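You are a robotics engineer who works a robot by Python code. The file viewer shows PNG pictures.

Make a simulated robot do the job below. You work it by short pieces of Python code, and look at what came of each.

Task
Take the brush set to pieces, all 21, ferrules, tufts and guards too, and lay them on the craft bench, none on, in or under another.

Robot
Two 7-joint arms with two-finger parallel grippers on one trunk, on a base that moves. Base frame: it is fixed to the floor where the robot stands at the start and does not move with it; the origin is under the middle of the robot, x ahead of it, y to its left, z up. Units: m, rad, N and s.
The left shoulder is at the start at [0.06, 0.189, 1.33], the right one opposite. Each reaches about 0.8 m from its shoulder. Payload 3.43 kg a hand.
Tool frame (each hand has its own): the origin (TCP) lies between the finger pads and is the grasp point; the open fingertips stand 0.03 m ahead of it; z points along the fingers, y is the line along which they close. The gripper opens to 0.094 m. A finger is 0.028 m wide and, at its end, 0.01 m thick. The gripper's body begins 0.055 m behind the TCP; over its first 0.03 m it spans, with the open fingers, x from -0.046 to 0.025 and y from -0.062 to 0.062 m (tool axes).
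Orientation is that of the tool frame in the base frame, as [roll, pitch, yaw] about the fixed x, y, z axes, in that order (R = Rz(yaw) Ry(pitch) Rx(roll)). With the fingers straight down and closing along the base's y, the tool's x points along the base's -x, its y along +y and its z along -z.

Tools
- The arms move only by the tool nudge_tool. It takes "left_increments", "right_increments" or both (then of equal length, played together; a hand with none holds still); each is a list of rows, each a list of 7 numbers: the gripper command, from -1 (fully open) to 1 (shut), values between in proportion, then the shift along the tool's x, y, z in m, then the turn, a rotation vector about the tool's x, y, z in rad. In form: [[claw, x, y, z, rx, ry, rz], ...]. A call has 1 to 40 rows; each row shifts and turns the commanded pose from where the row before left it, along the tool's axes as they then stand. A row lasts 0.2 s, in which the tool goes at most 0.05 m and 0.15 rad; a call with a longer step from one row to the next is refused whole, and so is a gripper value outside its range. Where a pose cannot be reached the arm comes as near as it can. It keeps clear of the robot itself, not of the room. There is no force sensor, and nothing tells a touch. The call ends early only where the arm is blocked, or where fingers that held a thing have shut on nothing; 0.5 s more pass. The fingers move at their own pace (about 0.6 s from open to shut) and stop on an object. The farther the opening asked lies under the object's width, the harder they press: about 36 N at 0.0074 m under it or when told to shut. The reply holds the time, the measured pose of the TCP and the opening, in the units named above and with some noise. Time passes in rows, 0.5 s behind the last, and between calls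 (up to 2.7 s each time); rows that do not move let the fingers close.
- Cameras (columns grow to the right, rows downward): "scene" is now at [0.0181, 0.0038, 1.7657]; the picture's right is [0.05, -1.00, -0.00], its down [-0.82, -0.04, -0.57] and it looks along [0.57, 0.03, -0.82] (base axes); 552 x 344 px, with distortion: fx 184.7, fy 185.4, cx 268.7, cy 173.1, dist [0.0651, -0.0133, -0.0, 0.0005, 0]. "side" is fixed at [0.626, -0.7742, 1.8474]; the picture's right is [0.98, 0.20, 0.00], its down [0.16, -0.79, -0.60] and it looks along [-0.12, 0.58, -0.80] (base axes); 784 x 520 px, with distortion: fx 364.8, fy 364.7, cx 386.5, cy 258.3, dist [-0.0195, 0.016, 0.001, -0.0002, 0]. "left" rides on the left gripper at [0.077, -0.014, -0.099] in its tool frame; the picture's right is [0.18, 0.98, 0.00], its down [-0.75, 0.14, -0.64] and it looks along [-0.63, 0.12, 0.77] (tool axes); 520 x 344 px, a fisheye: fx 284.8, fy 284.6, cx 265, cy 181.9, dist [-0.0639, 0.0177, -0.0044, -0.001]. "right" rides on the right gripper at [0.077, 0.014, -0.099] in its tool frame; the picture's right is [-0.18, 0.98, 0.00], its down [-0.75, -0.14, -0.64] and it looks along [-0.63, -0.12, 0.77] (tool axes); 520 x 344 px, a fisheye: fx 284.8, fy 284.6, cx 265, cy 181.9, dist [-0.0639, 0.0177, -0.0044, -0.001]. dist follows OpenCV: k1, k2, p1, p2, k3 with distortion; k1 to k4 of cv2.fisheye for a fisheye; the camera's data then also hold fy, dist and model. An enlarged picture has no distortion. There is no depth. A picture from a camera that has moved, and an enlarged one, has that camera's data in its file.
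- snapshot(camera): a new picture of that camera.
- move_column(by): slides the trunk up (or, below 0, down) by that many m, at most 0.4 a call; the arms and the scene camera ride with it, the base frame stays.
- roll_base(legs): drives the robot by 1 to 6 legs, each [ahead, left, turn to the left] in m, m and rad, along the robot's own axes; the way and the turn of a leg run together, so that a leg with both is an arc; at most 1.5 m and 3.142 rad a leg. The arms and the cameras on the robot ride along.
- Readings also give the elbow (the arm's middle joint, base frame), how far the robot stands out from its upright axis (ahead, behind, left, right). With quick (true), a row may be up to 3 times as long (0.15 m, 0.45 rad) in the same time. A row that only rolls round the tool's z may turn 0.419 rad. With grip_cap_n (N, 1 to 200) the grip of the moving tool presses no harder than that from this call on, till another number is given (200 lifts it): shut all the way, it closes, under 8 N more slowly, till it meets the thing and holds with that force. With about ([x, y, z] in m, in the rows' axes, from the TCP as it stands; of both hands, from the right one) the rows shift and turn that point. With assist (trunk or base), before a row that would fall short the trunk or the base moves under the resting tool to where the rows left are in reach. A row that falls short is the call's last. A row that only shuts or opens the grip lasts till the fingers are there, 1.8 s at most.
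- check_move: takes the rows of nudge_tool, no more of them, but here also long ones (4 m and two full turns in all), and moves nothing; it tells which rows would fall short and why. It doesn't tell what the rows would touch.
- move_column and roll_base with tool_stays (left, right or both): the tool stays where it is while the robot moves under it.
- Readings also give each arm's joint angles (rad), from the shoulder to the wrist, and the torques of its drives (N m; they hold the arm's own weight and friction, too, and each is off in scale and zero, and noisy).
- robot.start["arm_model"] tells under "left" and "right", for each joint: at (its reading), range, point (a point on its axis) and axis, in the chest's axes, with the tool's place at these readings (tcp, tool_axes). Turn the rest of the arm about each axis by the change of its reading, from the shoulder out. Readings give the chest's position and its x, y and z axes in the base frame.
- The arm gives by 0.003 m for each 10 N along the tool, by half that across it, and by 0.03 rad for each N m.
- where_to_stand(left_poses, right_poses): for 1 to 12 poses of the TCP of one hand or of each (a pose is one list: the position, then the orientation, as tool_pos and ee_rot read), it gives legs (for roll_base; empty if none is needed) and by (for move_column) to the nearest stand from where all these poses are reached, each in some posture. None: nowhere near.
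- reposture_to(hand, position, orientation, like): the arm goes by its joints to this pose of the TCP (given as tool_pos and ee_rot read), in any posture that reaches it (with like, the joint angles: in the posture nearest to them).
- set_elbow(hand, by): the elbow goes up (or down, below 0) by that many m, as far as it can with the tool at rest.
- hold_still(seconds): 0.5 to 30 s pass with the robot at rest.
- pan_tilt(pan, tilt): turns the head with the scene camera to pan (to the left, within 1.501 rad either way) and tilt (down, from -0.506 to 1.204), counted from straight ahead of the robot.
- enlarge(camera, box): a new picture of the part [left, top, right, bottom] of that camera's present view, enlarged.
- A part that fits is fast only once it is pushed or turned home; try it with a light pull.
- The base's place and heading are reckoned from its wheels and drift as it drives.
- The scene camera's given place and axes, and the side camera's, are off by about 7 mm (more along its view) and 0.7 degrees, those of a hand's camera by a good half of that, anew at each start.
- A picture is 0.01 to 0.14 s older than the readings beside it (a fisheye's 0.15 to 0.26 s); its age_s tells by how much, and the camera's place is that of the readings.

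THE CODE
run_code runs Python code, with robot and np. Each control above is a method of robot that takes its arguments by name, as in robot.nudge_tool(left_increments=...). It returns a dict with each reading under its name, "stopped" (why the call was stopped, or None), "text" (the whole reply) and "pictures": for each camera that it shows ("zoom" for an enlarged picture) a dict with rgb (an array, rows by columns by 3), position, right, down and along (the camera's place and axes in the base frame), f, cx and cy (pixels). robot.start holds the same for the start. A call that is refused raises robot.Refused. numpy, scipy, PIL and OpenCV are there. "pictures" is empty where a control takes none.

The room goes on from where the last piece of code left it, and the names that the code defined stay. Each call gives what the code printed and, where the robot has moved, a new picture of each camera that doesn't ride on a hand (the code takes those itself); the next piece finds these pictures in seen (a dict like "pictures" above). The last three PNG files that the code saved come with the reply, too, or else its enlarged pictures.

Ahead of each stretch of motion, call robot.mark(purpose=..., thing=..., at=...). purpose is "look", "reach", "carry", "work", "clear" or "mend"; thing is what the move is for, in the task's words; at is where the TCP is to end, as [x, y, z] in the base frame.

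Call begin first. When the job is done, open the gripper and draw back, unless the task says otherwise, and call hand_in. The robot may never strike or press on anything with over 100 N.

Request:
begin()

```text
The code runs in /workdir/runs/start0.
time: 0.0
left_tool_pos: [0.3875, 0.1462, 1.2529]
left_ee_rot: [-3.141, -0.001, 3.141]
left_opening: 0.094
left_joint angles: [-0.133, 0.175, 0.162, 2.016, 0.0, 0.789, 0.131]
left_joint torques: [-0.18, -8.47, -7.71, -4.24, -0.02, 0.04, -0.01]
left_elbow: [0.1728, 0.1738, 1.6243]
right_tool_pos: [0.3228, -0.14, 1.3055]
right_ee_rot: [3.141, 0.0, -3.141]
right_opening: 0.094
right_joint angles: [-0.192, -0.066, 0.094, 2.187, 0.0, 0.927, 0.192]
right_joint torques: [-0.04, -5.8, -5.99, -4.37, -0.01, 0.11, 0.03]
right_elbow: [0.0885, -0.1816, 1.6493]
trunk travel left (down, up): [-0.902, 0.088]
robot x, y, heading: [0.0021, 0.0029, -0.001]
stands out: [0.434, 0.23, 0.262, 0.266]
chest position: [0.0004, -0.0002, 1.3301]
chest axes: [[1.0, 0.0, -0.0009], [0.0, 1.0, 0.0], [0.0009, 0.0, 1.0]]
head pan, tilt: [0.049, 0.962]
at 0 s; pictures: scene, side
```

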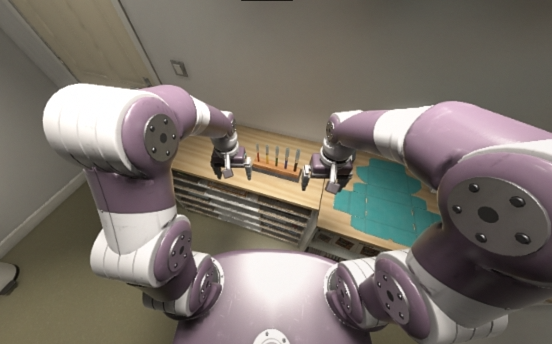

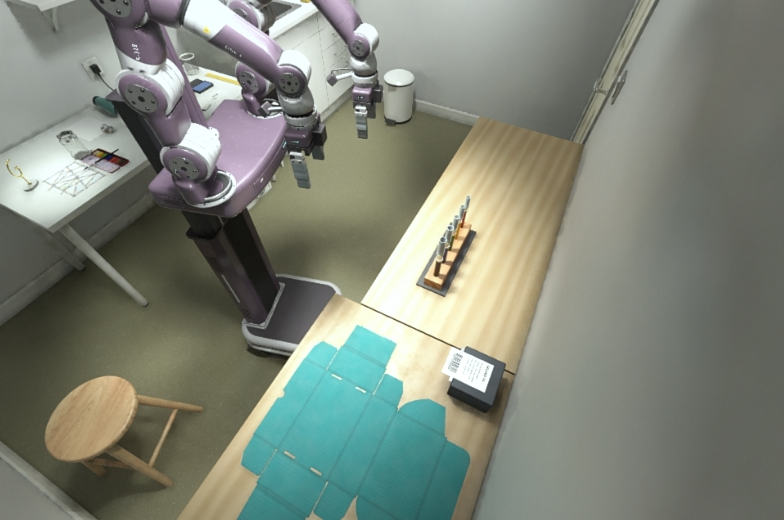

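```python
from PIL import Image
def save(p,name,scale=1):
    im=Image.fromarray(p['rgb'].astype(np.uint8))
    if scale!=1: im=im.resize((int(im.width*scale),int(im.height*scale)),Image.LANCZOS)
    im.save(name)
r=robot.enlarge(camera='side',box=[400,180,510,305]); z1=r['pictures']['zoom']; print(r['text']); print({k:(v if k!='rgb' else v.shape) for k,v in z1.items()})
r=robot.enlarge(camera='scene',box=[240,132,320,188]); z2=r['pictures']['zoom']; print({k:(v if k!='rgb' else v.shape) for k,v in z2.items()})
print(robot.start.keys()); print(robot.start['arm_model'])
```

```text
4.15 times; it has an f, cx and cy of its own
{'position': array([ 0.626 , -0.7742,  1.8474]), 'right': array([0.98  , 0.1989, 0.    ]), 'down': array([ 0.1596, -0.7864, -0.5967]), 'along': array([-0.1187,  0.5848, -0.8024]), 'f': 1514.3, 'cx': 106.6, 'cy': 326.3, 'age_s': 0.055, 'rgb': (521, 784, 3)}
{'position': array([0.0181, 0.0038, 1.7657]), 'right': array([ 4.940e-02, -9.988e-01, -1.000e-04]), 'down': array([-0.8196, -0.0405, -0.5715]), 'along': array([ 0.5708,  0.0283, -0.8206]), 'f': 1150.4, 'cx': 206.4, 'cy': 254.2, 'age_s': 0.044, 'rgb': (347, 552, 3)}
dict_keys(['stopped', 'text', 'time', 'left_tool_pos', 'left_ee_rot', 'left_opening', 'left_joint angles', 'left_joint torques', 'left_elbow', 'right_tool_pos', 'right_ee_rot', 'right_opening', 'right_joint angles', 'right_joint torques', 'right_elbow', 'trunk travel left (down, up)', 'robot x, y, heading', 'stands out', 'chest position', 'chest axes', 'head pan, tilt', 'pictures', 'arm_model'])
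{'left': {'at': [-0.13195, 0.17506, 0.16232, 2.01568, 0.00017, 0.78837, 0.13177], 'range': [[-2.25147, 2.25147], [-0.31416, 2.70526], [-0.45379, 1.65806], [0.03491, 2.56563], [-2.86234, 2.86234], [-2.00713, 0.95993], [-3.00197, 3.00197]], 'point': [[0.0589, 0.1888, -0.0995], [0.0588, 0.1888, 0.0005], [0.0861, 0.1852, 0.1568], [0.1705, 0.174, 0.2952], [0.2556, 0.1627, 0.2589], [0.3851, 0.1455, 0.1294], [0.3852, 0.1455, 0.0594]], 'axis': [[-0.0009, 0.0, 1.0], [0.1315, 0.9913, 0.0001], [0.1315, 0.9913, 0.0001], [0.1315, 0.9913, 0.0001], [-0.7038, 0.0933, 0.7043], [0.1314, 0.9913, 0.0], [-0.001, 0.0001, 1.0]], 'slides': [False, False, False, False, False, False, False], 'tcp': [0.3853, 0.1455, -0.0756], 'tool_axes': [[-1.0, 0.0001, -0.001], [0.0001, 1.0, -0.0001], [0.001, -0.0001, -1.0]]}, 'right': {'at': [-0.19268, -0.06597, 0.09407, 2.18742, 0.0, 0.92625, 0.19268], 'range': [[-2.25147, 2.25147], [-0.31416, 2.70526], [-0.45379, 1.65806], [0.03491, 2.56563], [-2.86234, 2.86234], [-2.00713, 0.95993], [-3.00197, 3.00197]], 'point': [[0.0589, -0.1888, -0.0995], [0.0588, -0.1888, 0.0005], [0.0484, -0.1908, 0.1589], [0.0867, -0.1833, 0.3166], [0.175, -0.1661, 0.2924], [0.3194, -0.138, 0.182], [0.3195, -0.138, 0.112]], 'axis': [[0.0009, 0.0, -1.0], [-0.1915, 0.9815, -0.0002], [-0.1915, 0.9815, -0.0002], [-0.1915, 0.9815, -0.0002], [0.785, 0.153, -0.6003], [-0.1915, 0.9815, -0.0002], [0.0007, -0.0001, -1.0]], 'slides': [False, False, False, False, False, False, False], 'tcp': [0.3196, -0.138, -0.023], 'tool_axes': [[-1.0, 0.0, -0.0007], [0.0, 1.0, -0.0001], [0.0007, -0.0001, -1.0]]}}
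at 0 s; pictures: 002_zoom.png, 003_zoom.png
```

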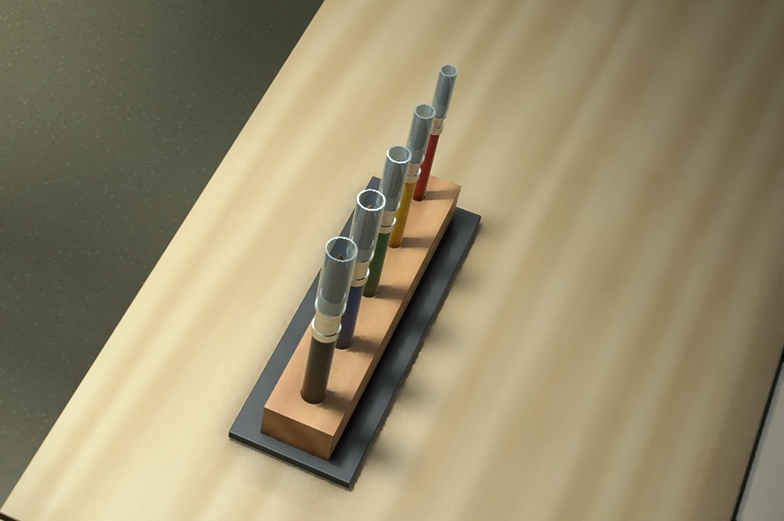

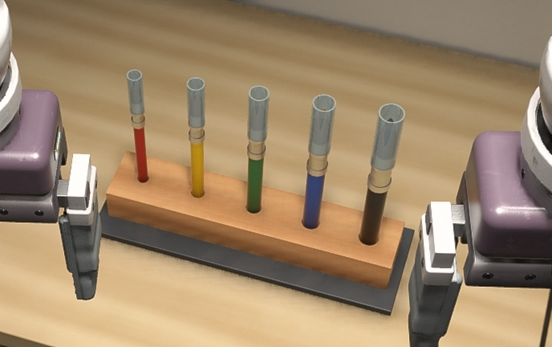

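```python
r=robot.enlarge(camera='side',box=[410,220,480,300]); z3=r['pictures']['zoom']; print(r['text'],z3['f'],z3['cx'],z3['cy'])
r=robot.enlarge(camera='side',box=[420,188,490,260]); z4=r['pictures']['zoom']; print(r['text'],z4['f'],z4['cx'],z4['cy'])
r=robot.enlarge(camera='scene',box=[250,138,310,180]); z5=r['pictures']['zoom']; print(r['text'],z5['f'],z5['cx'],z5['cy'])
save(z3,'a.png',2); save(z4,'b.png',2); save(z5,'c.png',2.5)
```

```text
6.49 times; it has an f, cx and cy of its own 2368.3 11.8 249.2
7.20 times; it has an f, cx and cy of its own 2626.4 -102.0 508.1
8.30 times; it has an f, cx and cy of its own 1533.9 182.6 289.4
at 0 s; pictures: a.png, b.png, c.png
```

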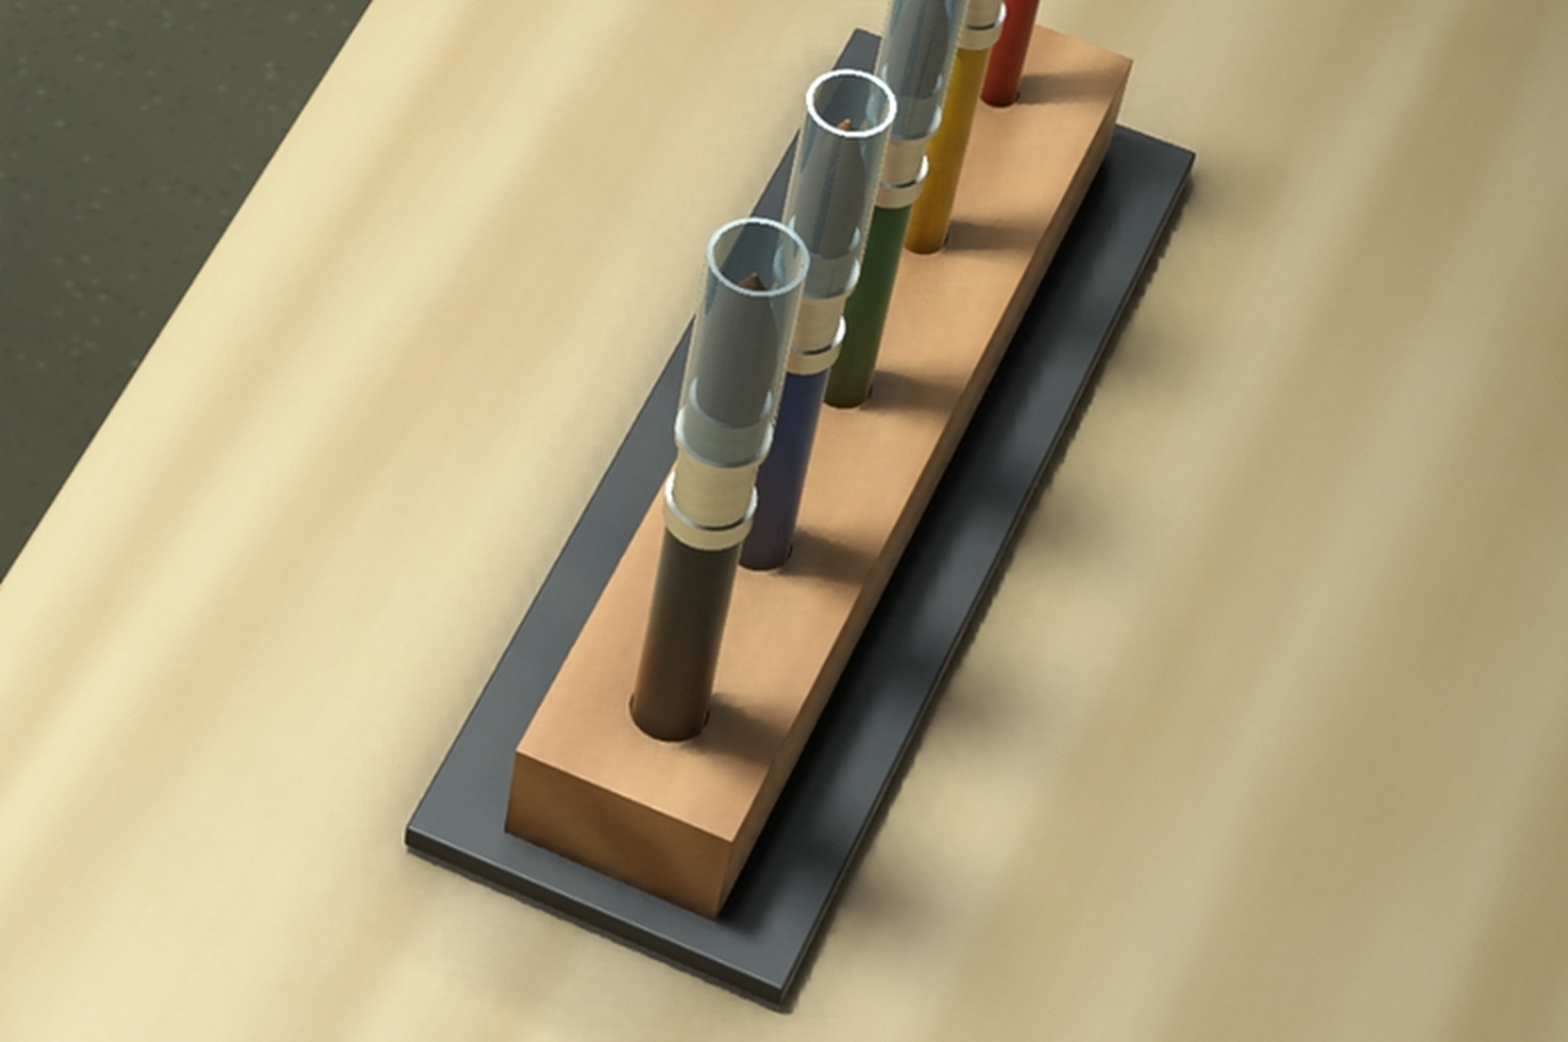

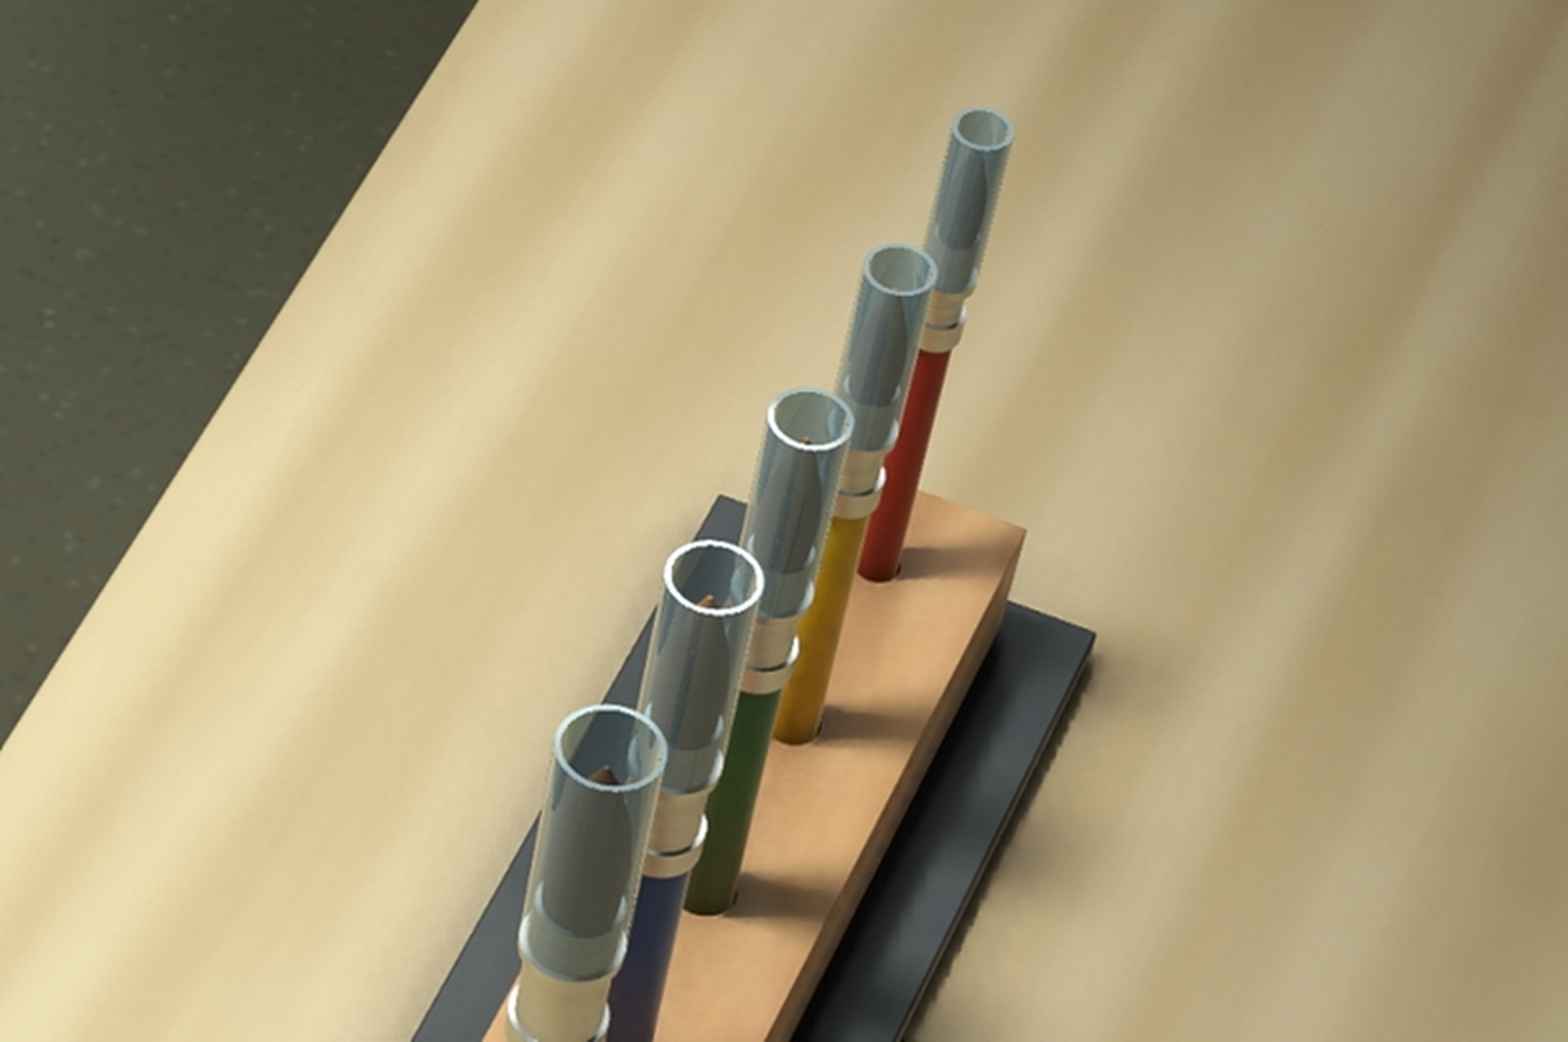

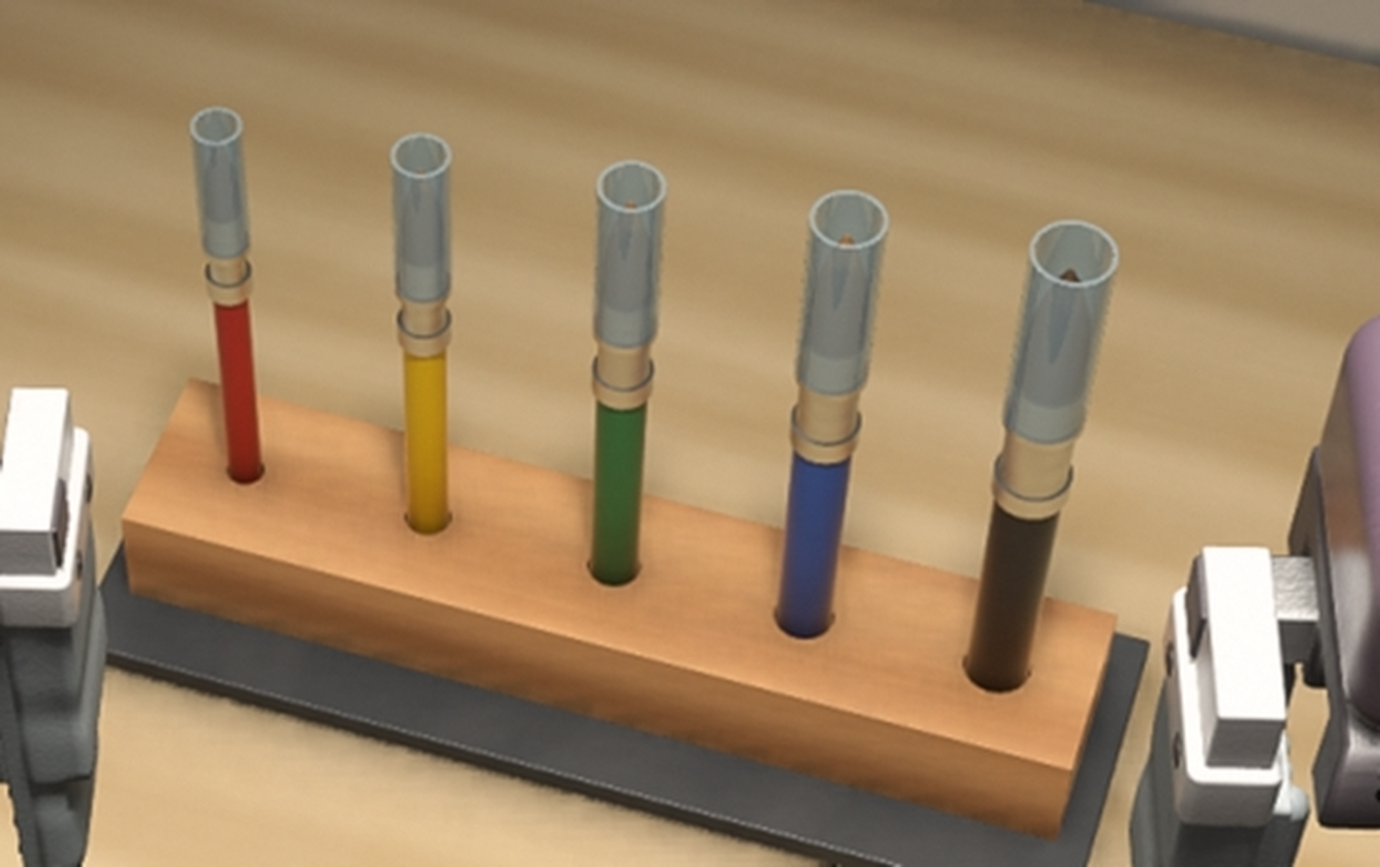

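```python
import cv2
from scipy.spatial.transform import Rotation as Rot
np.set_printoptions(precision=4,suppress=True,linewidth=160)
def ray(p,u,v,s=1):
    u=(u+0.5)/s-0.5; v=(v+0.5)/s-0.5
    fx=p['f']; fy=p.get('fy',fx)
    x=(u-p['cx'])/fx; y=(v-p['cy'])/fy
    if 'dist' in p and p['dist'] is not None:
        K=np.array([[fx,0,p['cx']],[0,fy,p['cy']],[0,0,1.]]); D=np.array(p['dist'],float)
        pt=np.array([[[u,v]]],float)
        if 'fish' in str(p.get('model','')): x,y=cv2.fisheye.undistortPoints(pt,K,D)[0,0]
        else: x,y=cv2.undistortPointsIter(pt,K,D,None,None,(3,100,1e-9))[0,0]
    d=np.array(p['right'])*x+np.array(p['down'])*y+np.array(p['along'])
    return np.array(p['position'],float),d/np.linalg.norm(d)
def proj(p,X,s=1):
    X=np.atleast_2d(np.array(X,float))-np.array(p['position'])
    c=np.stack([X@np.array(p['right']),X@np.array(p['down']),X@np.array(p['along'])],1)
    fx=p['f']; fy=p.get('fy',fx)
    K=np.array([[fx,0,p['cx']],[0,fy,p['cy']],[0,0,1.]])
    if 'dist' in p and p['dist'] is not None:
        D=np.array(p['dist'],float)
        if 'fish' in str(p.get('model','')): uv=cv2.fisheye.projectPoints(c[None],np.zeros(3),np.zeros(3),K,D)[0][0]
        else: uv=cv2.projectPoints(c,np.zeros(3),np.zeros(3),K,D)[0][:,0]
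    else: uv=np.stack([c[:,0]/c[:,2]*fx+p['cx'],c[:,1]/c[:,2]*fy+p['cy']],1)
    return (uv+0.5)*s-0.5
def tri(*rays):
    A=np.zeros((3,3)); b=np.zeros(3)
    for o,d in rays:
        M=np.eye(3)-np.outer(d,d); A+=M; b+=M@o
    X=np.linalg.solve(A,b)
    return X,[round(float(np.linalg.norm(np.cross(X-o,d))),4) for o,d in rays]
def onz(r,z):
    o,d=r; return o+d*(z-o[2])/d[2]
names=['red','yellow','green','blue','black']
top_b=[(982,130),(899,270),(810,420),(714,577),(611,747)]
top_c=[(217,126),(421,154),(631,184),(849,218),(1073,252)]
for n,b,c in zip(names,top_b,top_c): print(n,'top',tri(ray(z4,*b,2),ray(z5,*c,2.5)))
hole_a=[(1000,92),(925,237),(847,388),(762,545),(670,708)]
hole_c=[(245,471),(428,519),(614,568),(805,619),(997,669)]
for n,b,c in zip(names,hole_a,hole_c): print(n,'hole',tri(ray(z3,*b,2),ray(z5,*c,2.5)))
print('block',tri(ray(z3,517,751,2),ray(z5,1076,770,2.5)),tri(ray(z3,735,841,2),ray(z5,1117,615,2.5)),tri(ray(z3,1132,61,2),ray(z5,190,379,2.5)))
print('block bot',tri(ray(z3,506,831,2),ray(z5,1058,838,2.5)))
print('plate',tri(ray(z3,783,990,2),ray(z5,1149,641,2.5)))
print({k:(v if k!='rgb' else v.shape) for k,v in robot.start['pictures']['scene'].items()})
```

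```text
red top (array([0.7116, 0.1016, 1.039 ]), [0.0021, 0.0021])
yellow top (array([0.6966, 0.0476, 1.0468]), [0.0017, 0.0017])
green top (array([ 0.6815, -0.0063,  1.0542]), [0.0013, 0.0013])
blue top (array([ 0.6659, -0.0601,  1.0618]), [0.0014, 0.0014])
black top (array([ 0.6505, -0.1137,  1.069 ]), [0.0011, 0.0011])
red hole (array([0.7122, 0.1012, 0.8959]), [0.0027, 0.0027])
yellow hole (array([0.6971, 0.0472, 0.8958]), [0.0025, 0.0025])
green hole (array([ 0.6821, -0.0067,  0.8957]), [0.0024, 0.0024])
blue hole (array([ 0.6661, -0.0609,  0.8965]), [0.0024, 0.0024])
black hole (array([ 0.6498, -0.1145,  0.8978]), [0.0019, 0.0019])
block (array([ 0.6155, -0.135 ,  0.8993]), [0.0016, 0.0016]) (array([ 0.6698, -0.149 ,  0.898 ]), [0.0015, 0.0015]) (array([0.7463, 0.1202, 0.8953]), [0.0024, 0.0024])
block bot (array([ 0.616 , -0.1348,  0.864 ]), [0.0013, 0.0013])
plate (array([ 0.6878, -0.1646,  0.8613]), [0.0011, 0.0011])
{'position': array([0.0181, 0.0038, 1.7657]), 'right': array([ 0.0494, -0.9988, -0.0001]), 'down': array([-0.8196, -0.0405, -0.5715]), 'along': array([ 0.5708,  0.0283, -0.8206]), 'f': 184.7, 'cx': 268.7, 'cy': 173.1, 'fy': 185.4, 'dist': array([ 0.0651, -0.0133, -0.    ,  0.0005,  0.    ]), 'model': 'radial', 'age_s': 0.044, 'rgb': (344, 552, 3)}
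at 0 s; pictures: none, as the robot has not moved
```

```python
S=robot.start['pictures']['side']; C=robot.start['pictures']['scene']
for uv in [(361,302),(479,117),(583,143),(517,373),(335,294)]:
    print(uv,onz(ray(S,*uv),0.855))
r=robot.enlarge(camera='scene',box=[150,100,450,290]); save(r['pictures']['zoom'],'a.png',2.5)
pl=robot.snapshot(camera='left')['pictures']['left']; pr=robot.snapshot(camera='right')['pictures']['right']
print({k:(v if k!='rgb' else v.shape) for k,v in pl.items()})
Image.fromarray(np.hstack([pl['rgb'],pr['rgb']])).resize((1560,516)).save('b.png')
r=robot.enlarge(camera='side',box=[0,0,330,320]); save(r['pictures']['zoom'],'c.png',1.5)
```

```text
(361, 302) [ 0.4351 -0.2329  0.855 ]
(479, 117) [0.7457 0.8651 0.855 ]
(583, 143) [1.2121 0.7541 0.855 ]
(517, 373) [ 0.9099 -0.3652  0.855 ]
(335, 294) [ 0.3476 -0.2211  0.855 ]
{'position': array([0.3108, 0.1306, 1.3524]), 'right': array([-0.1831,  0.9831, -0.0008]), 'down': array([0.7538, 0.1409, 0.6419]), 'along': array([ 0.6312,  0.1169, -0.7668]), 'f': 284.8, 'cx': 265.0, 'cy': 181.9, 'fy': 284.6, 'dist': array([-0.0639,  0.0177, -0.0044, -0.001 ]), 'model': 'fisheye', 'age_s': 0.233, 'rgb': (344, 520, 3)}
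at 0 s; pictures: a.png, b.png, c.png
```

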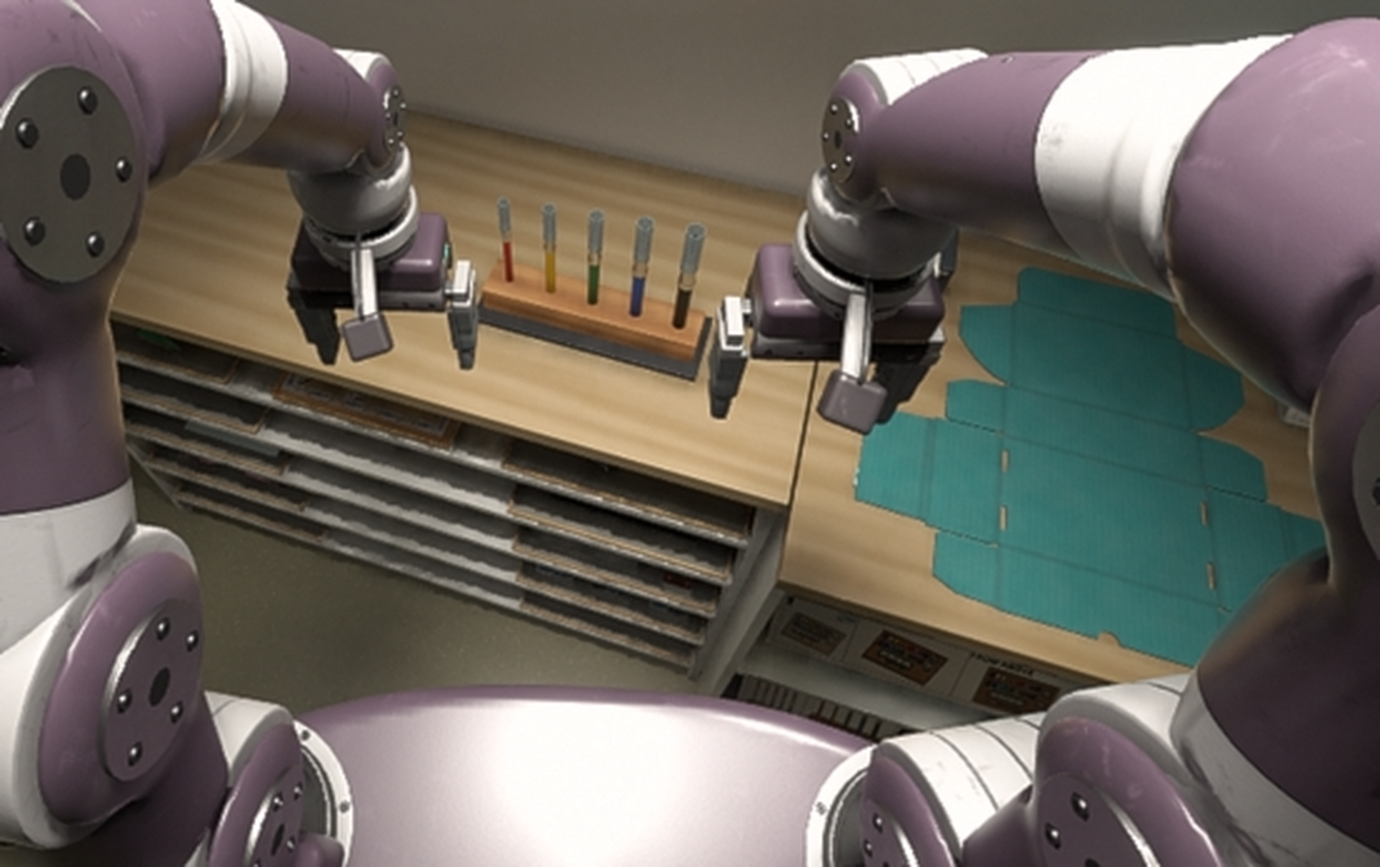

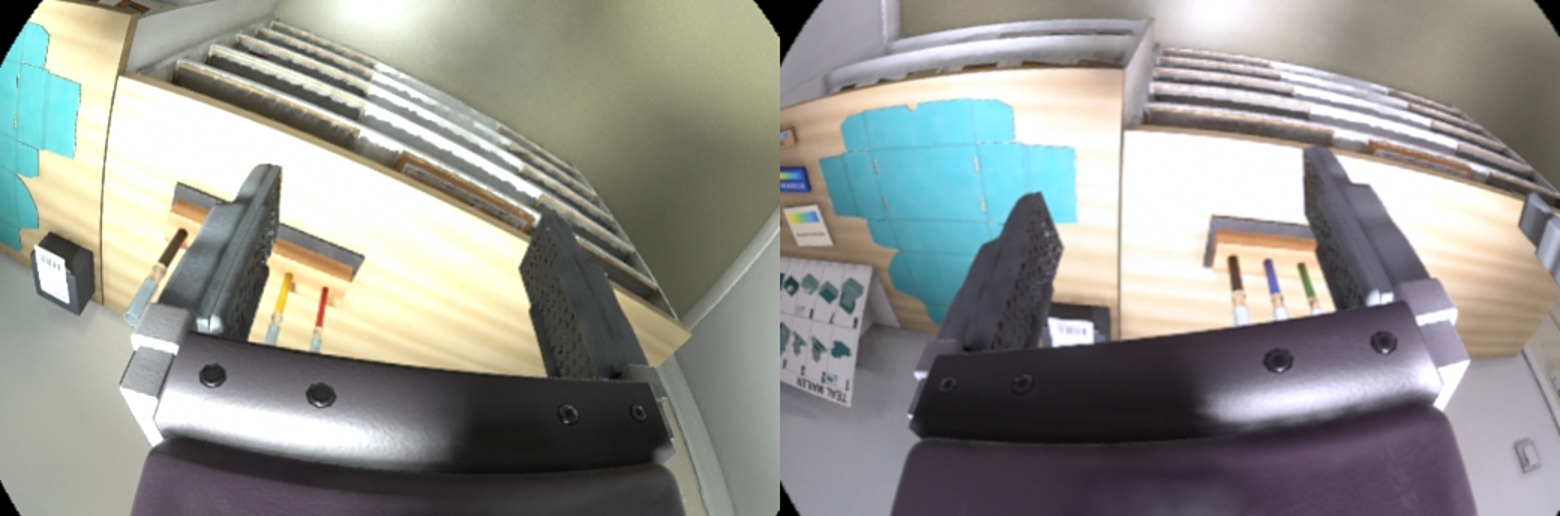

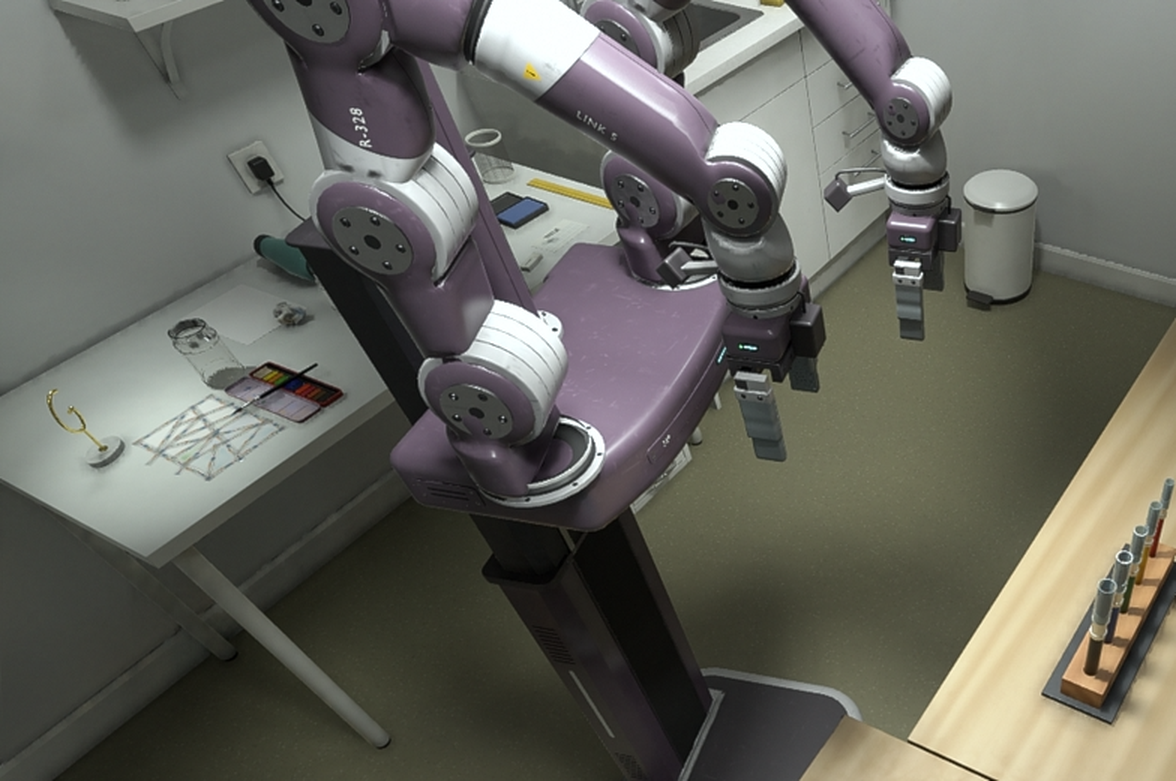

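```python
r=robot.enlarge(camera='side',box=[220,255,380,375]); z6=r['pictures']['zoom']; save(z6,'a.png',1.5)
r=robot.enlarge(camera='side',box=[265,85,345,195]); z7=r['pictures']['zoom']; save(z7,'b.png',2)
Image.fromarray(np.vstack([pl['rgb'],pr['rgb']])).resize((1040,1376),Image.LANCZOS).save('c.png')
axy=[(0.7119,0.1014),(0.6968,0.0474),(0.6818,-0.0065),(0.666,-0.0605),(0.6502,-0.1141)]
def zfront(p,u,v,s,xy,rad):
    o,d=ray(p,u,v,s); h=np.linalg.norm(np.array(xy)-o[:2])-rad
    return o[2]+d[2]*h/np.linalg.norm(d[:2])
feat={'red':[(217,126,0),(226,258,.0066),(229,291,.0062),(230,305,.0062),(245,471,0)],
'yellow':[(421,154,0),(423,302,.0076),(424,342,.0072),(424,357,.0072),(428,519,0)],
'green':[(631,184,0),(625,348,.0086),(622,393,.0082),(621,409,.0082),(614,568,0)],
'blue':[(849,218,0),(831,395,.0096),(825,447,.0092),(824,463,.0092),(805,619,0)],
'black':[(1073,252,0),(1043,442,.0107),(1032,502,.0102),(1030,518,.0102),(997,669,0)]}
for n,xy in zip(names,axy): print(n,[round(zfront(z5,u,v,2.5,xy,r_),4) for u,v,r_ in feat[n]])
for n,xy,w,zt in zip(names,axy,[51,60,69,78,88],[1.039,1.047,1.054,1.062,1.069]):
    dep=(np.array([*xy,zt])-z5['position'])@z5['along']; print(n,'guard dia',w/2.5/z5['f']*dep)
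for n,xy,w in zip(names,axy,[33,41,48,56,63]):
    dep=(np.array([*xy,0.94])-z5['position'])@z5['along']; print(n,'handle dia',w/2.5/z5['f']*dep)
```

```text
red [np.float64(1.036), np.float64(0.9923), np.float64(0.9784), np.float64(0.9727), np.float64(0.8925)]
yellow [np.float64(1.0444), np.float64(0.9959), np.float64(0.9792), np.float64(0.973), np.float64(0.8927)]
green [np.float64(1.0523), np.float64(0.9992), np.float64(0.9804), np.float64(0.9737), np.float64(0.8928)]
blue [np.float64(1.06), np.float64(1.0035), np.float64(0.9818), np.float64(0.9751), np.float64(0.8935)]
black [np.float64(1.068), np.float64(1.0084), np.float64(0.9833), np.float64(0.9767), np.float64(0.8952)]
red guard dia 0.013234440352043809
yellow guard dia 0.015308446078623118
green guard dia 0.017319850005867395
blue guard dia 0.019230904830823393
black guard dia 0.021322817769085338
red handle dia 0.009262568308233913
yellow handle dia 0.01139954773062129
green handle dia 0.013219547224721299
blue handle dia 0.015268786439793989
black handle dia 0.017004299730099745
at 0 s; pictures: a.png, b.png, c.png
```

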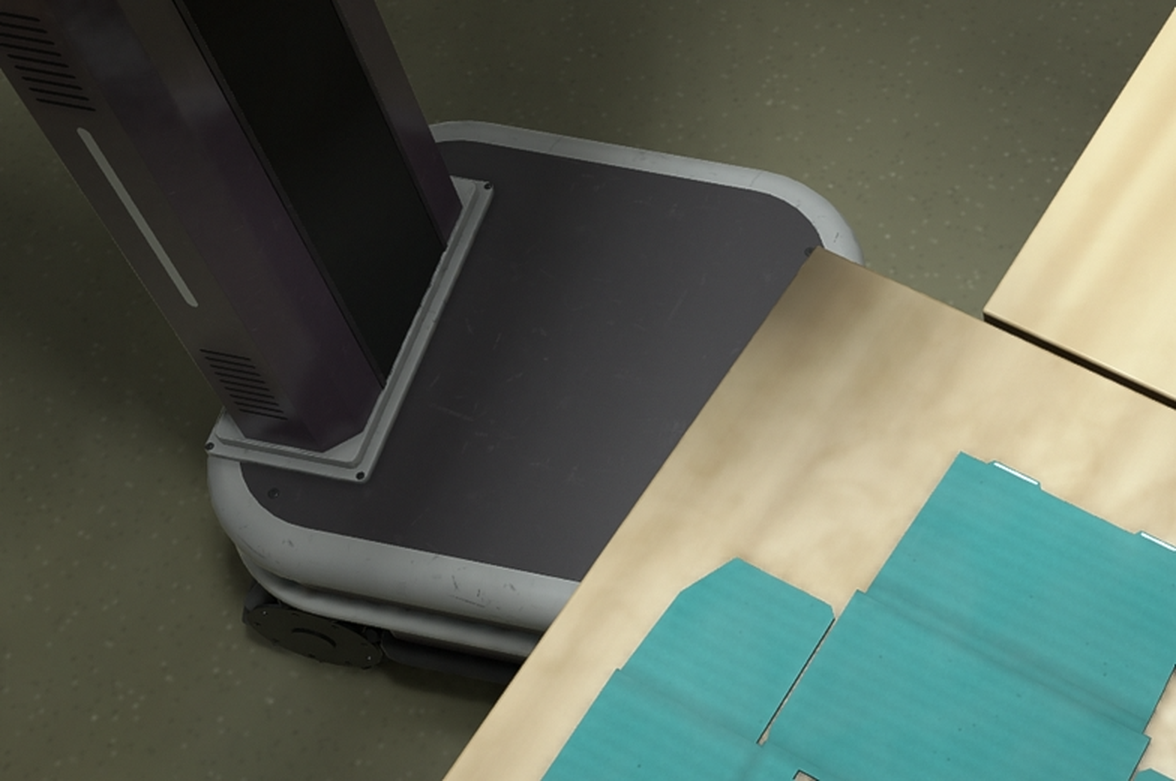

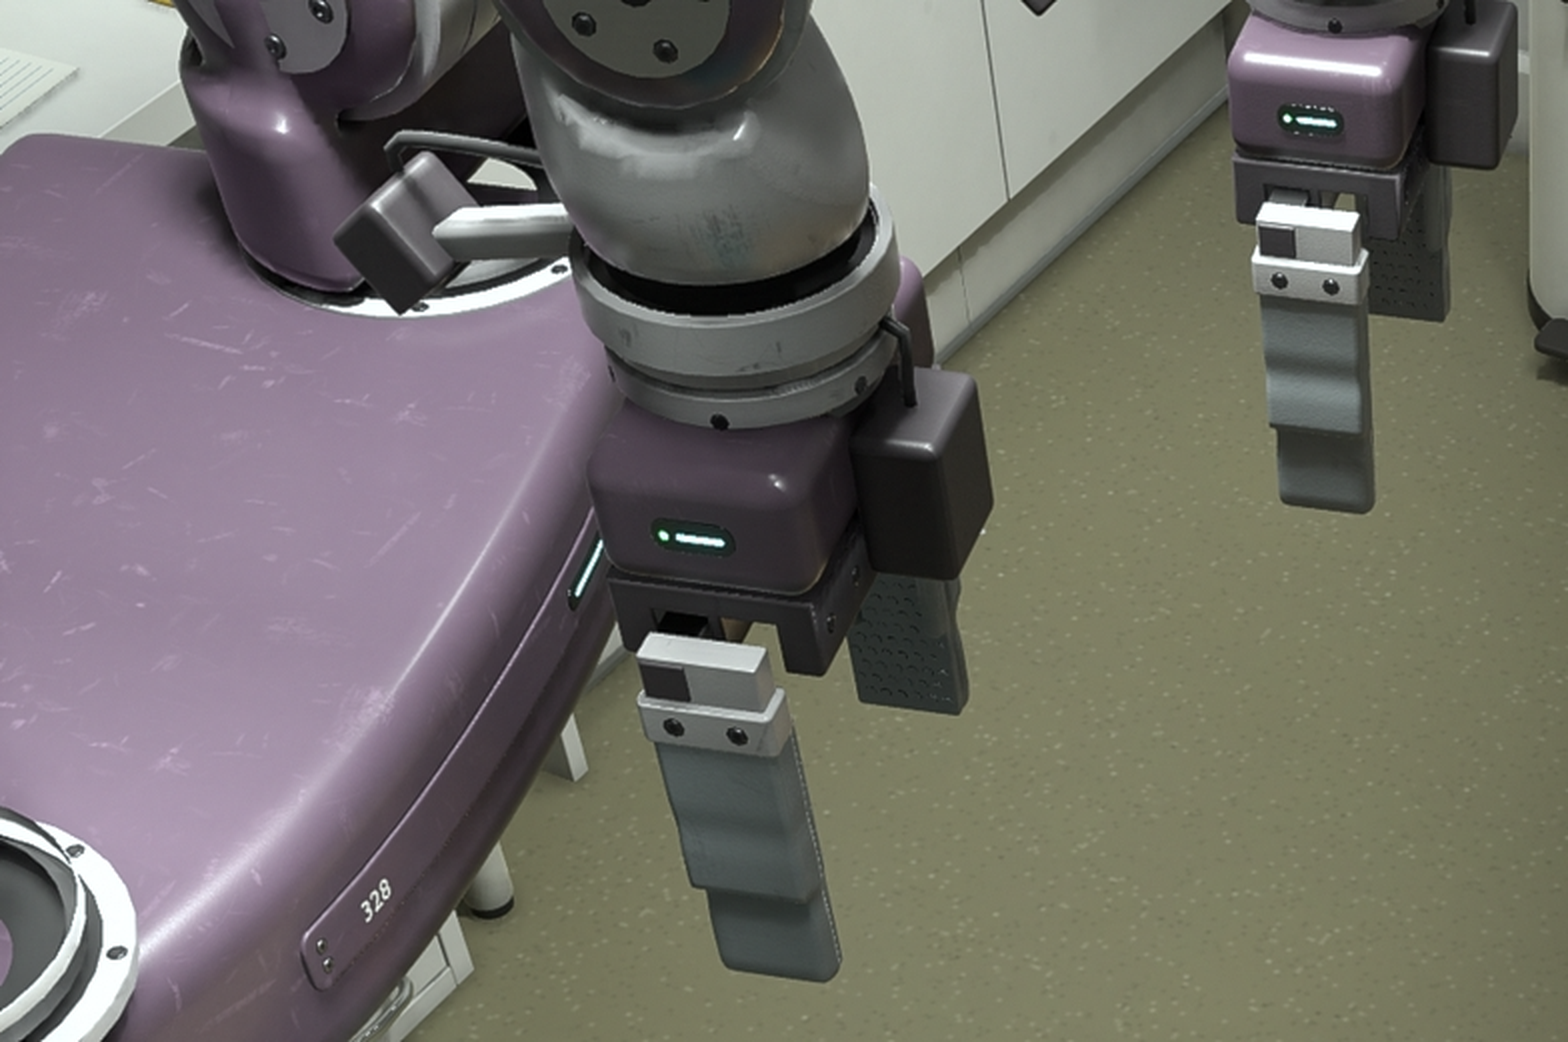

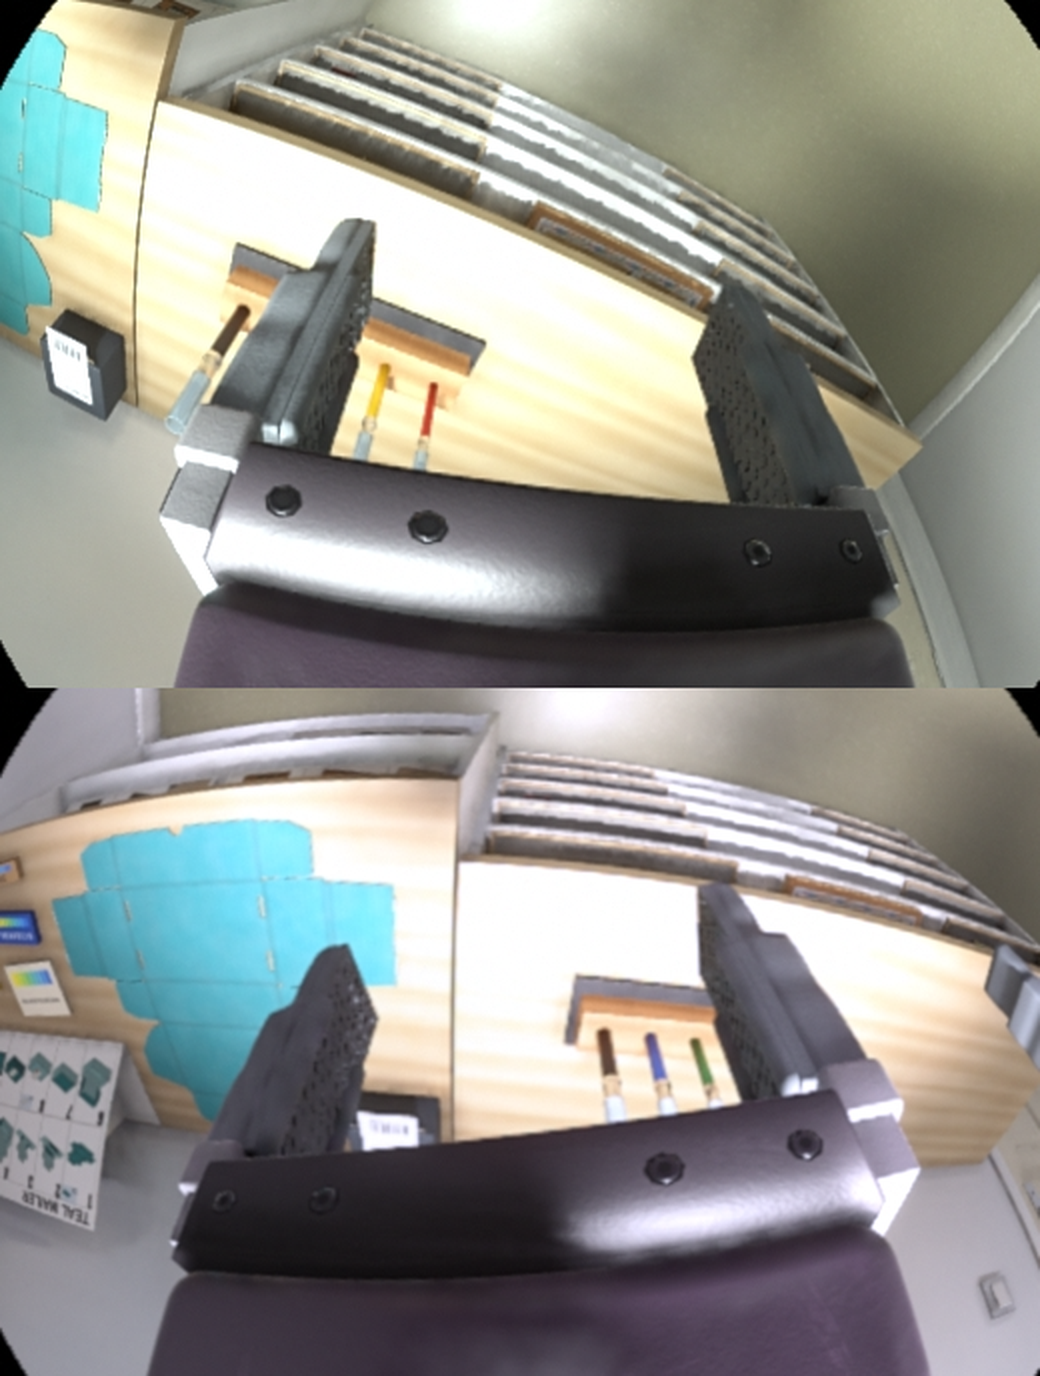

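```python
from scipy.optimize import least_squares
AM=robot.start['arm_model']
def fk(side,q,allp=False):
    m=AM[side]; R=np.eye(3); t=np.zeros(3); pts=[]
    for i in range(7):
        a=np.array(m['axis'][i]); a=a/np.linalg.norm(a); p=np.array(m['point'][i])
        pts.append(R@p+t)
        Ri=Rot.from_rotvec(a*(q[i]-m['at'][i])).as_matrix()
        t=R@(p-Ri@p)+t; R=R@Ri
    P=R@np.array(m['tcp'])+t; Rt=R@np.array(m['tool_axes']).T
    return (P,Rt,pts) if allp else (P,Rt)
def ik(side,P,R,q0):
    rg=np.array(AM[side]['range']); mid=rg.mean(1); hw=(rg[:,1]-rg[:,0])/2
    def f(q):
        p,r=fk(side,q)
        return np.r_[(p-P)*10,Rot.from_matrix(r@R.T).as_rotvec()*3,0.01*((q-mid)/hw)**3,0.002*(q-q0)]
    s=least_squares(f,np.clip(q0,rg[:,0]+1e-3,rg[:,1]-1e-3),bounds=(rg[:,0],rg[:,1]))
    p,r=fk(side,s.x)
    return s.x,np.linalg.norm(p-P),np.min(np.minimum(s.x-rg[:,0],rg[:,1]-s.x))
def frame(z,x):
    z=np.array(z,float); z/=np.linalg.norm(z); x=np.array(x,float); x-=z*(x@z); x/=np.linalg.norm(x)
    return np.stack([x,np.cross(z,x),z],1)
def dirv(yaw,down=0):
    y=np.radians(yaw); d=np.radians(down); return np.array([np.cos(y)*np.cos(d),np.sin(y)*np.cos(d),-np.sin(d)])
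UP=np.array([0,0,1.])
for z in (0.2,0.25,0.3): print(z,[onz(ray(z6,*uv,1.5),z) for uv in [(862,262),(770,172),(210,470),(400,570)]])
def test(u0,v0,zc):
    print('---',u0,v0,zc)
    o=np.array([u0,v0,zc]); q=np.array(AM['right']['at'])
    def go(side,nm,G,R,q):
        P=np.array(G)-0.025*R[:,2]-o
        q,e,mg=ik(side,P,R,q); print(side,nm,q.round(2),round(e,4),round(mg,2)); return q
    q=np.array([0.6,0.6,0.5,1.2,-1.0,-1.0,-1.5])
    q=go('right','black',[0.658,0.067,0.94],frame(dirv(60),UP),q)
    q=go('right','red',[0.658,0.291,0.94],frame(dirv(60),UP),q)
    q1=go('right','work a=+X',[0.56,0.42,1.0],frame(dirv(75),dirv(-15)),q)
    q2=go('right','work a=-X',[0.62,0.42,1.0],frame(dirv(75),dirv(165)),q)
    go('right','lay a=+X',[0.6,0.40,0.86],frame(-UP,dirv(0)),q1)
    go('right','lay a=-X',[0.6,0.40,0.86],frame(-UP,dirv(180)),q2)
    q=np.array(AM['left']['at'])
    for G in ([0.55,0.42,1.0],[0.65,0.42,1.0],[0.55,0.55,0.86],[0.75,0.55,0.86],[0.75,0.8,0.86]):
        q=go('left',str(G),G,frame(-UP,dirv(180)),q)
test(0.15,0.38,1.25)
test(0.15,0.38,1.15)
```

```text
0.2 [array([0.2019, 0.1434, 0.2   ]), array([0.1038, 0.2117, 0.2   ]), array([-0.2346, -0.1322,  0.2   ]), array([-0.0618, -0.1797,  0.2   ])]
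0.25 [array([0.2148, 0.1156, 0.25  ]), array([0.1197, 0.1818, 0.25  ]), array([-0.2084, -0.1517,  0.25  ]), array([-0.041 , -0.1977,  0.25  ])]
0.3 [array([0.2276, 0.0877, 0.3   ]), array([0.1355, 0.1519, 0.3   ]), array([-0.1823, -0.1712,  0.3   ]), array([-0.0201, -0.2157,  0.3   ])]
--- 0.15 0.38 1.25
right black [ 0.77  1.61  0.35  0.61 -1.78 -1.7  -2.59] 0.0 0.31
right red [ 0.29  1.12  1.18  0.56 -1.35 -1.5  -2.86] 0.0 0.14
right work a=+X [-0.02  0.84  1.08  1.22 -1.29 -1.57 -1.57] 0.0 0.44
right work a=-X [-0.15  0.39  1.66  0.03 -1.9  -1.06 -3.  ] 0.1161 0.0
right lay a=+X [-0.49  1.08  0.3   1.35  0.    0.42 -2.65] 0.0 0.35
right lay a=-X [-0.45  1.31 -0.21  1.72 -2.86 -0.29 -2.95] 0.0072 0.0
left [0.55, 0.42, 1.0] [-0.41  0.59  0.26  1.87  0.    0.42  0.41] 0.0 0.54
left [0.65, 0.42, 1.0] [-0.33  0.85  0.1   1.51  0.    0.68  0.33] 0.0 0.28
left [0.55, 0.55, 0.86] [-0.06  0.88  0.45  1.73  0.    0.08  0.05] 0.0 0.83
left [0.75, 0.55, 0.86] [-0.03  1.47  0.01  0.84  0.    0.83  0.03] 0.0 0.13
left [0.75, 0.8, 0.86] [ 0.4   1.71 -0.21  0.65 -0.    0.96 -0.4 ] 0.0142 0.0
--- 0.15 0.38 1.15
right black [ 0.77  1.09  0.79  0.64 -1.77 -1.71 -2.54] 0.0 0.3
right red [ 0.29  0.66  1.28  0.89 -1.35 -1.5  -2.84] 0.0 0.16
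right work a=+X [-0.02  0.49  1.01  1.56 -1.29 -1.55 -1.49] 0.0 0.46
right work a=-X [-0.1   0.25  1.66  0.03 -1.84 -1.21 -3.  ] 0.1079 0.0
right lay a=+X [-0.44  1.04 -0.21  1.87 -2.86 -0.41  0.18] 0.0094 0.0
right lay a=-X [-0.44  1.04 -0.21  1.87 -2.86 -0.41 -2.96] 0.0094 0.0
left [0.55, 0.42, 1.0] [-0.41  0.41  0.11  1.93  0.    0.69  0.41] 0.0 0.27
left [0.65, 0.42, 1.0] [-0.33  0.69  0.03  1.52  0.    0.91  0.33] 0.0 0.05
left [0.55, 0.55, 0.86] [-0.06  0.57  0.42  1.89  0.    0.26  0.05] 0.0 0.68
left [0.75, 0.55, 0.86] [-0.03  1.2   0.02  1.03  0.    0.9   0.03] 0.0 0.06
left [0.75, 0.8, 0.86] [ 0.4   1.41 -0.21  0.93 -0.    0.96 -0.4 ] 0.0132 0.0
at 0 s; pictures: none, as the robot has not moved
```

```python
PITCH=12
def Rx(a): return Rot.from_euler('x',a,degrees=True).as_matrix()
def Ry(a): return Rot.from_euler('y',a,degrees=True).as_matrix()
def Rz(a): return Rot.from_euler('z',a,degrees=True).as_matrix()
DOWN=frame(-UP,[-1,0,0])
def Rgrasp(yaw): return frame(dirv(yaw,PITCH),-UP)
Rlay=Ry(90)@Rgrasp(0)
def test(u0,v0,zc,yaw=40):
    print('---',u0,v0,zc)
    o=np.array([u0,v0,zc])
    def go(side,nm,G,R,q):
        P=np.array(G)-0.025*R[:,2]-o
        q,e,mg=ik(side,P,R,q); print(side,nm,q.round(2),round(e,4),round(mg,2)); return q
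    q=np.array([0.6,0.6,0.5,1.2,-1.0,-1.0,0.5])
    q=go('right','black',[0.658,0.067,0.94],Rgrasp(yaw-15),q)
    q=go('right','red',[0.658,0.291,0.94],Rgrasp(yaw),q)
    q1=go('right','work',[0.54,0.5,1.02],Rx(65)@Rlay,q)
    go('right','lay',[0.6,0.375,0.86],Rlay,q1)
    go('right','lay',[0.6,0.575,0.86],Rlay,q1)
    q=np.array(AM['left']['at'])
    for G in ([0.59,0.5,1.02],[0.69,0.5,1.02]): q=go('left',str(G),G,Rx(-35)@DOWN,q)
    for G in ([0.56,0.64,0.86],[0.72,0.64,0.86],[0.72,0.84,0.86],[0.72,0.84,0.92]):
        q=go('left',str(G),G,DOWN,q)
test(0.15,0.48,1.22); test(0.18,0.48,1.18)
```

```text
--- 0.15 0.48 1.22
right black [ 0.92  1.07  0.67  1.1  -1.42 -1.31  0.3 ] 0.0 0.7
right red [ 0.48  0.86  0.93  1.32 -1.19 -1.35  0.03] 0.0 0.66
right work [-0.01  0.8   0.33  1.73 -1.9  -1.22  1.95] 0.0 0.79
right lay [-0.13  1.24 -0.21  1.77 -2.86 -0.52  3.  ] 0.0101 0.0
right lay [-0.48  1.3  -0.22  1.66 -2.53 -0.49  3.  ] 0.04 0.0
left [0.59, 0.5, 1.02] [-0.1   0.61  0.21  1.86  1.06  0.71 -0.82] 0.0 0.25
left [0.69, 0.5, 1.02] [-0.08  0.89  0.07  1.44  0.83  0.89 -0.51] 0.0 0.07
left [0.56, 0.64, 0.86] [-0.08  0.81  0.41  1.76  0.    0.16  0.08] 0.0 0.8
left [0.72, 0.64, 0.86] [-0.06  1.24  0.08  1.12  0.    0.69  0.06] 0.0 0.27
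left [0.72, 0.84, 0.86] [ 0.32  1.36  0.03  0.94 -0.    0.82 -0.32] 0.0 0.14
left [0.72, 0.84, 0.92] [ 0.32  1.21  0.02  1.04 -0.    0.87 -0.32] 0.0 0.09
--- 0.18 0.48 1.18
right black [ 0.98  0.89  0.72  1.27 -1.48 -1.33  0.27] 0.0 0.68
right red [ 0.53  0.7   0.93  1.54 -1.22 -1.37 -0.02] 0.0 0.64
right work [-0.01  0.61  0.39  1.87 -1.89 -1.22  1.95] 0.0 0.7
right lay [-0.14  1.09 -0.21  1.95 -2.86 -0.49  3.  ] 0.0098 0.0
right lay [-0.52  1.17 -0.22  1.82 -2.49 -0.46  3.  ] 0.0388 0.0
left [0.59, 0.5, 1.02] [-0.1   0.44  0.22  1.98  1.03  0.73 -0.76] 0.0 0.23
left [0.69, 0.5, 1.02] [-0.08  0.73  0.07  1.6   0.83  0.88 -0.51] 0.0 0.08
left [0.56, 0.64, 0.86] [-0.09  0.59  0.53  1.87  0.    0.16  0.09] 0.0 0.69
left [0.72, 0.64, 0.86] [-0.06  1.04  0.13  1.35  0.    0.62  0.06] 0.0 0.34
left [0.72, 0.84, 0.86] [ 0.34  1.14  0.08  1.2  -0.    0.73 -0.34] 0.0 0.23
left [0.72, 0.84, 0.92] [ 0.34  1.01  0.05  1.26 -0.    0.81 -0.34] 0.0 0.15
at 0 s; pictures: none, as the robot has not moved
```

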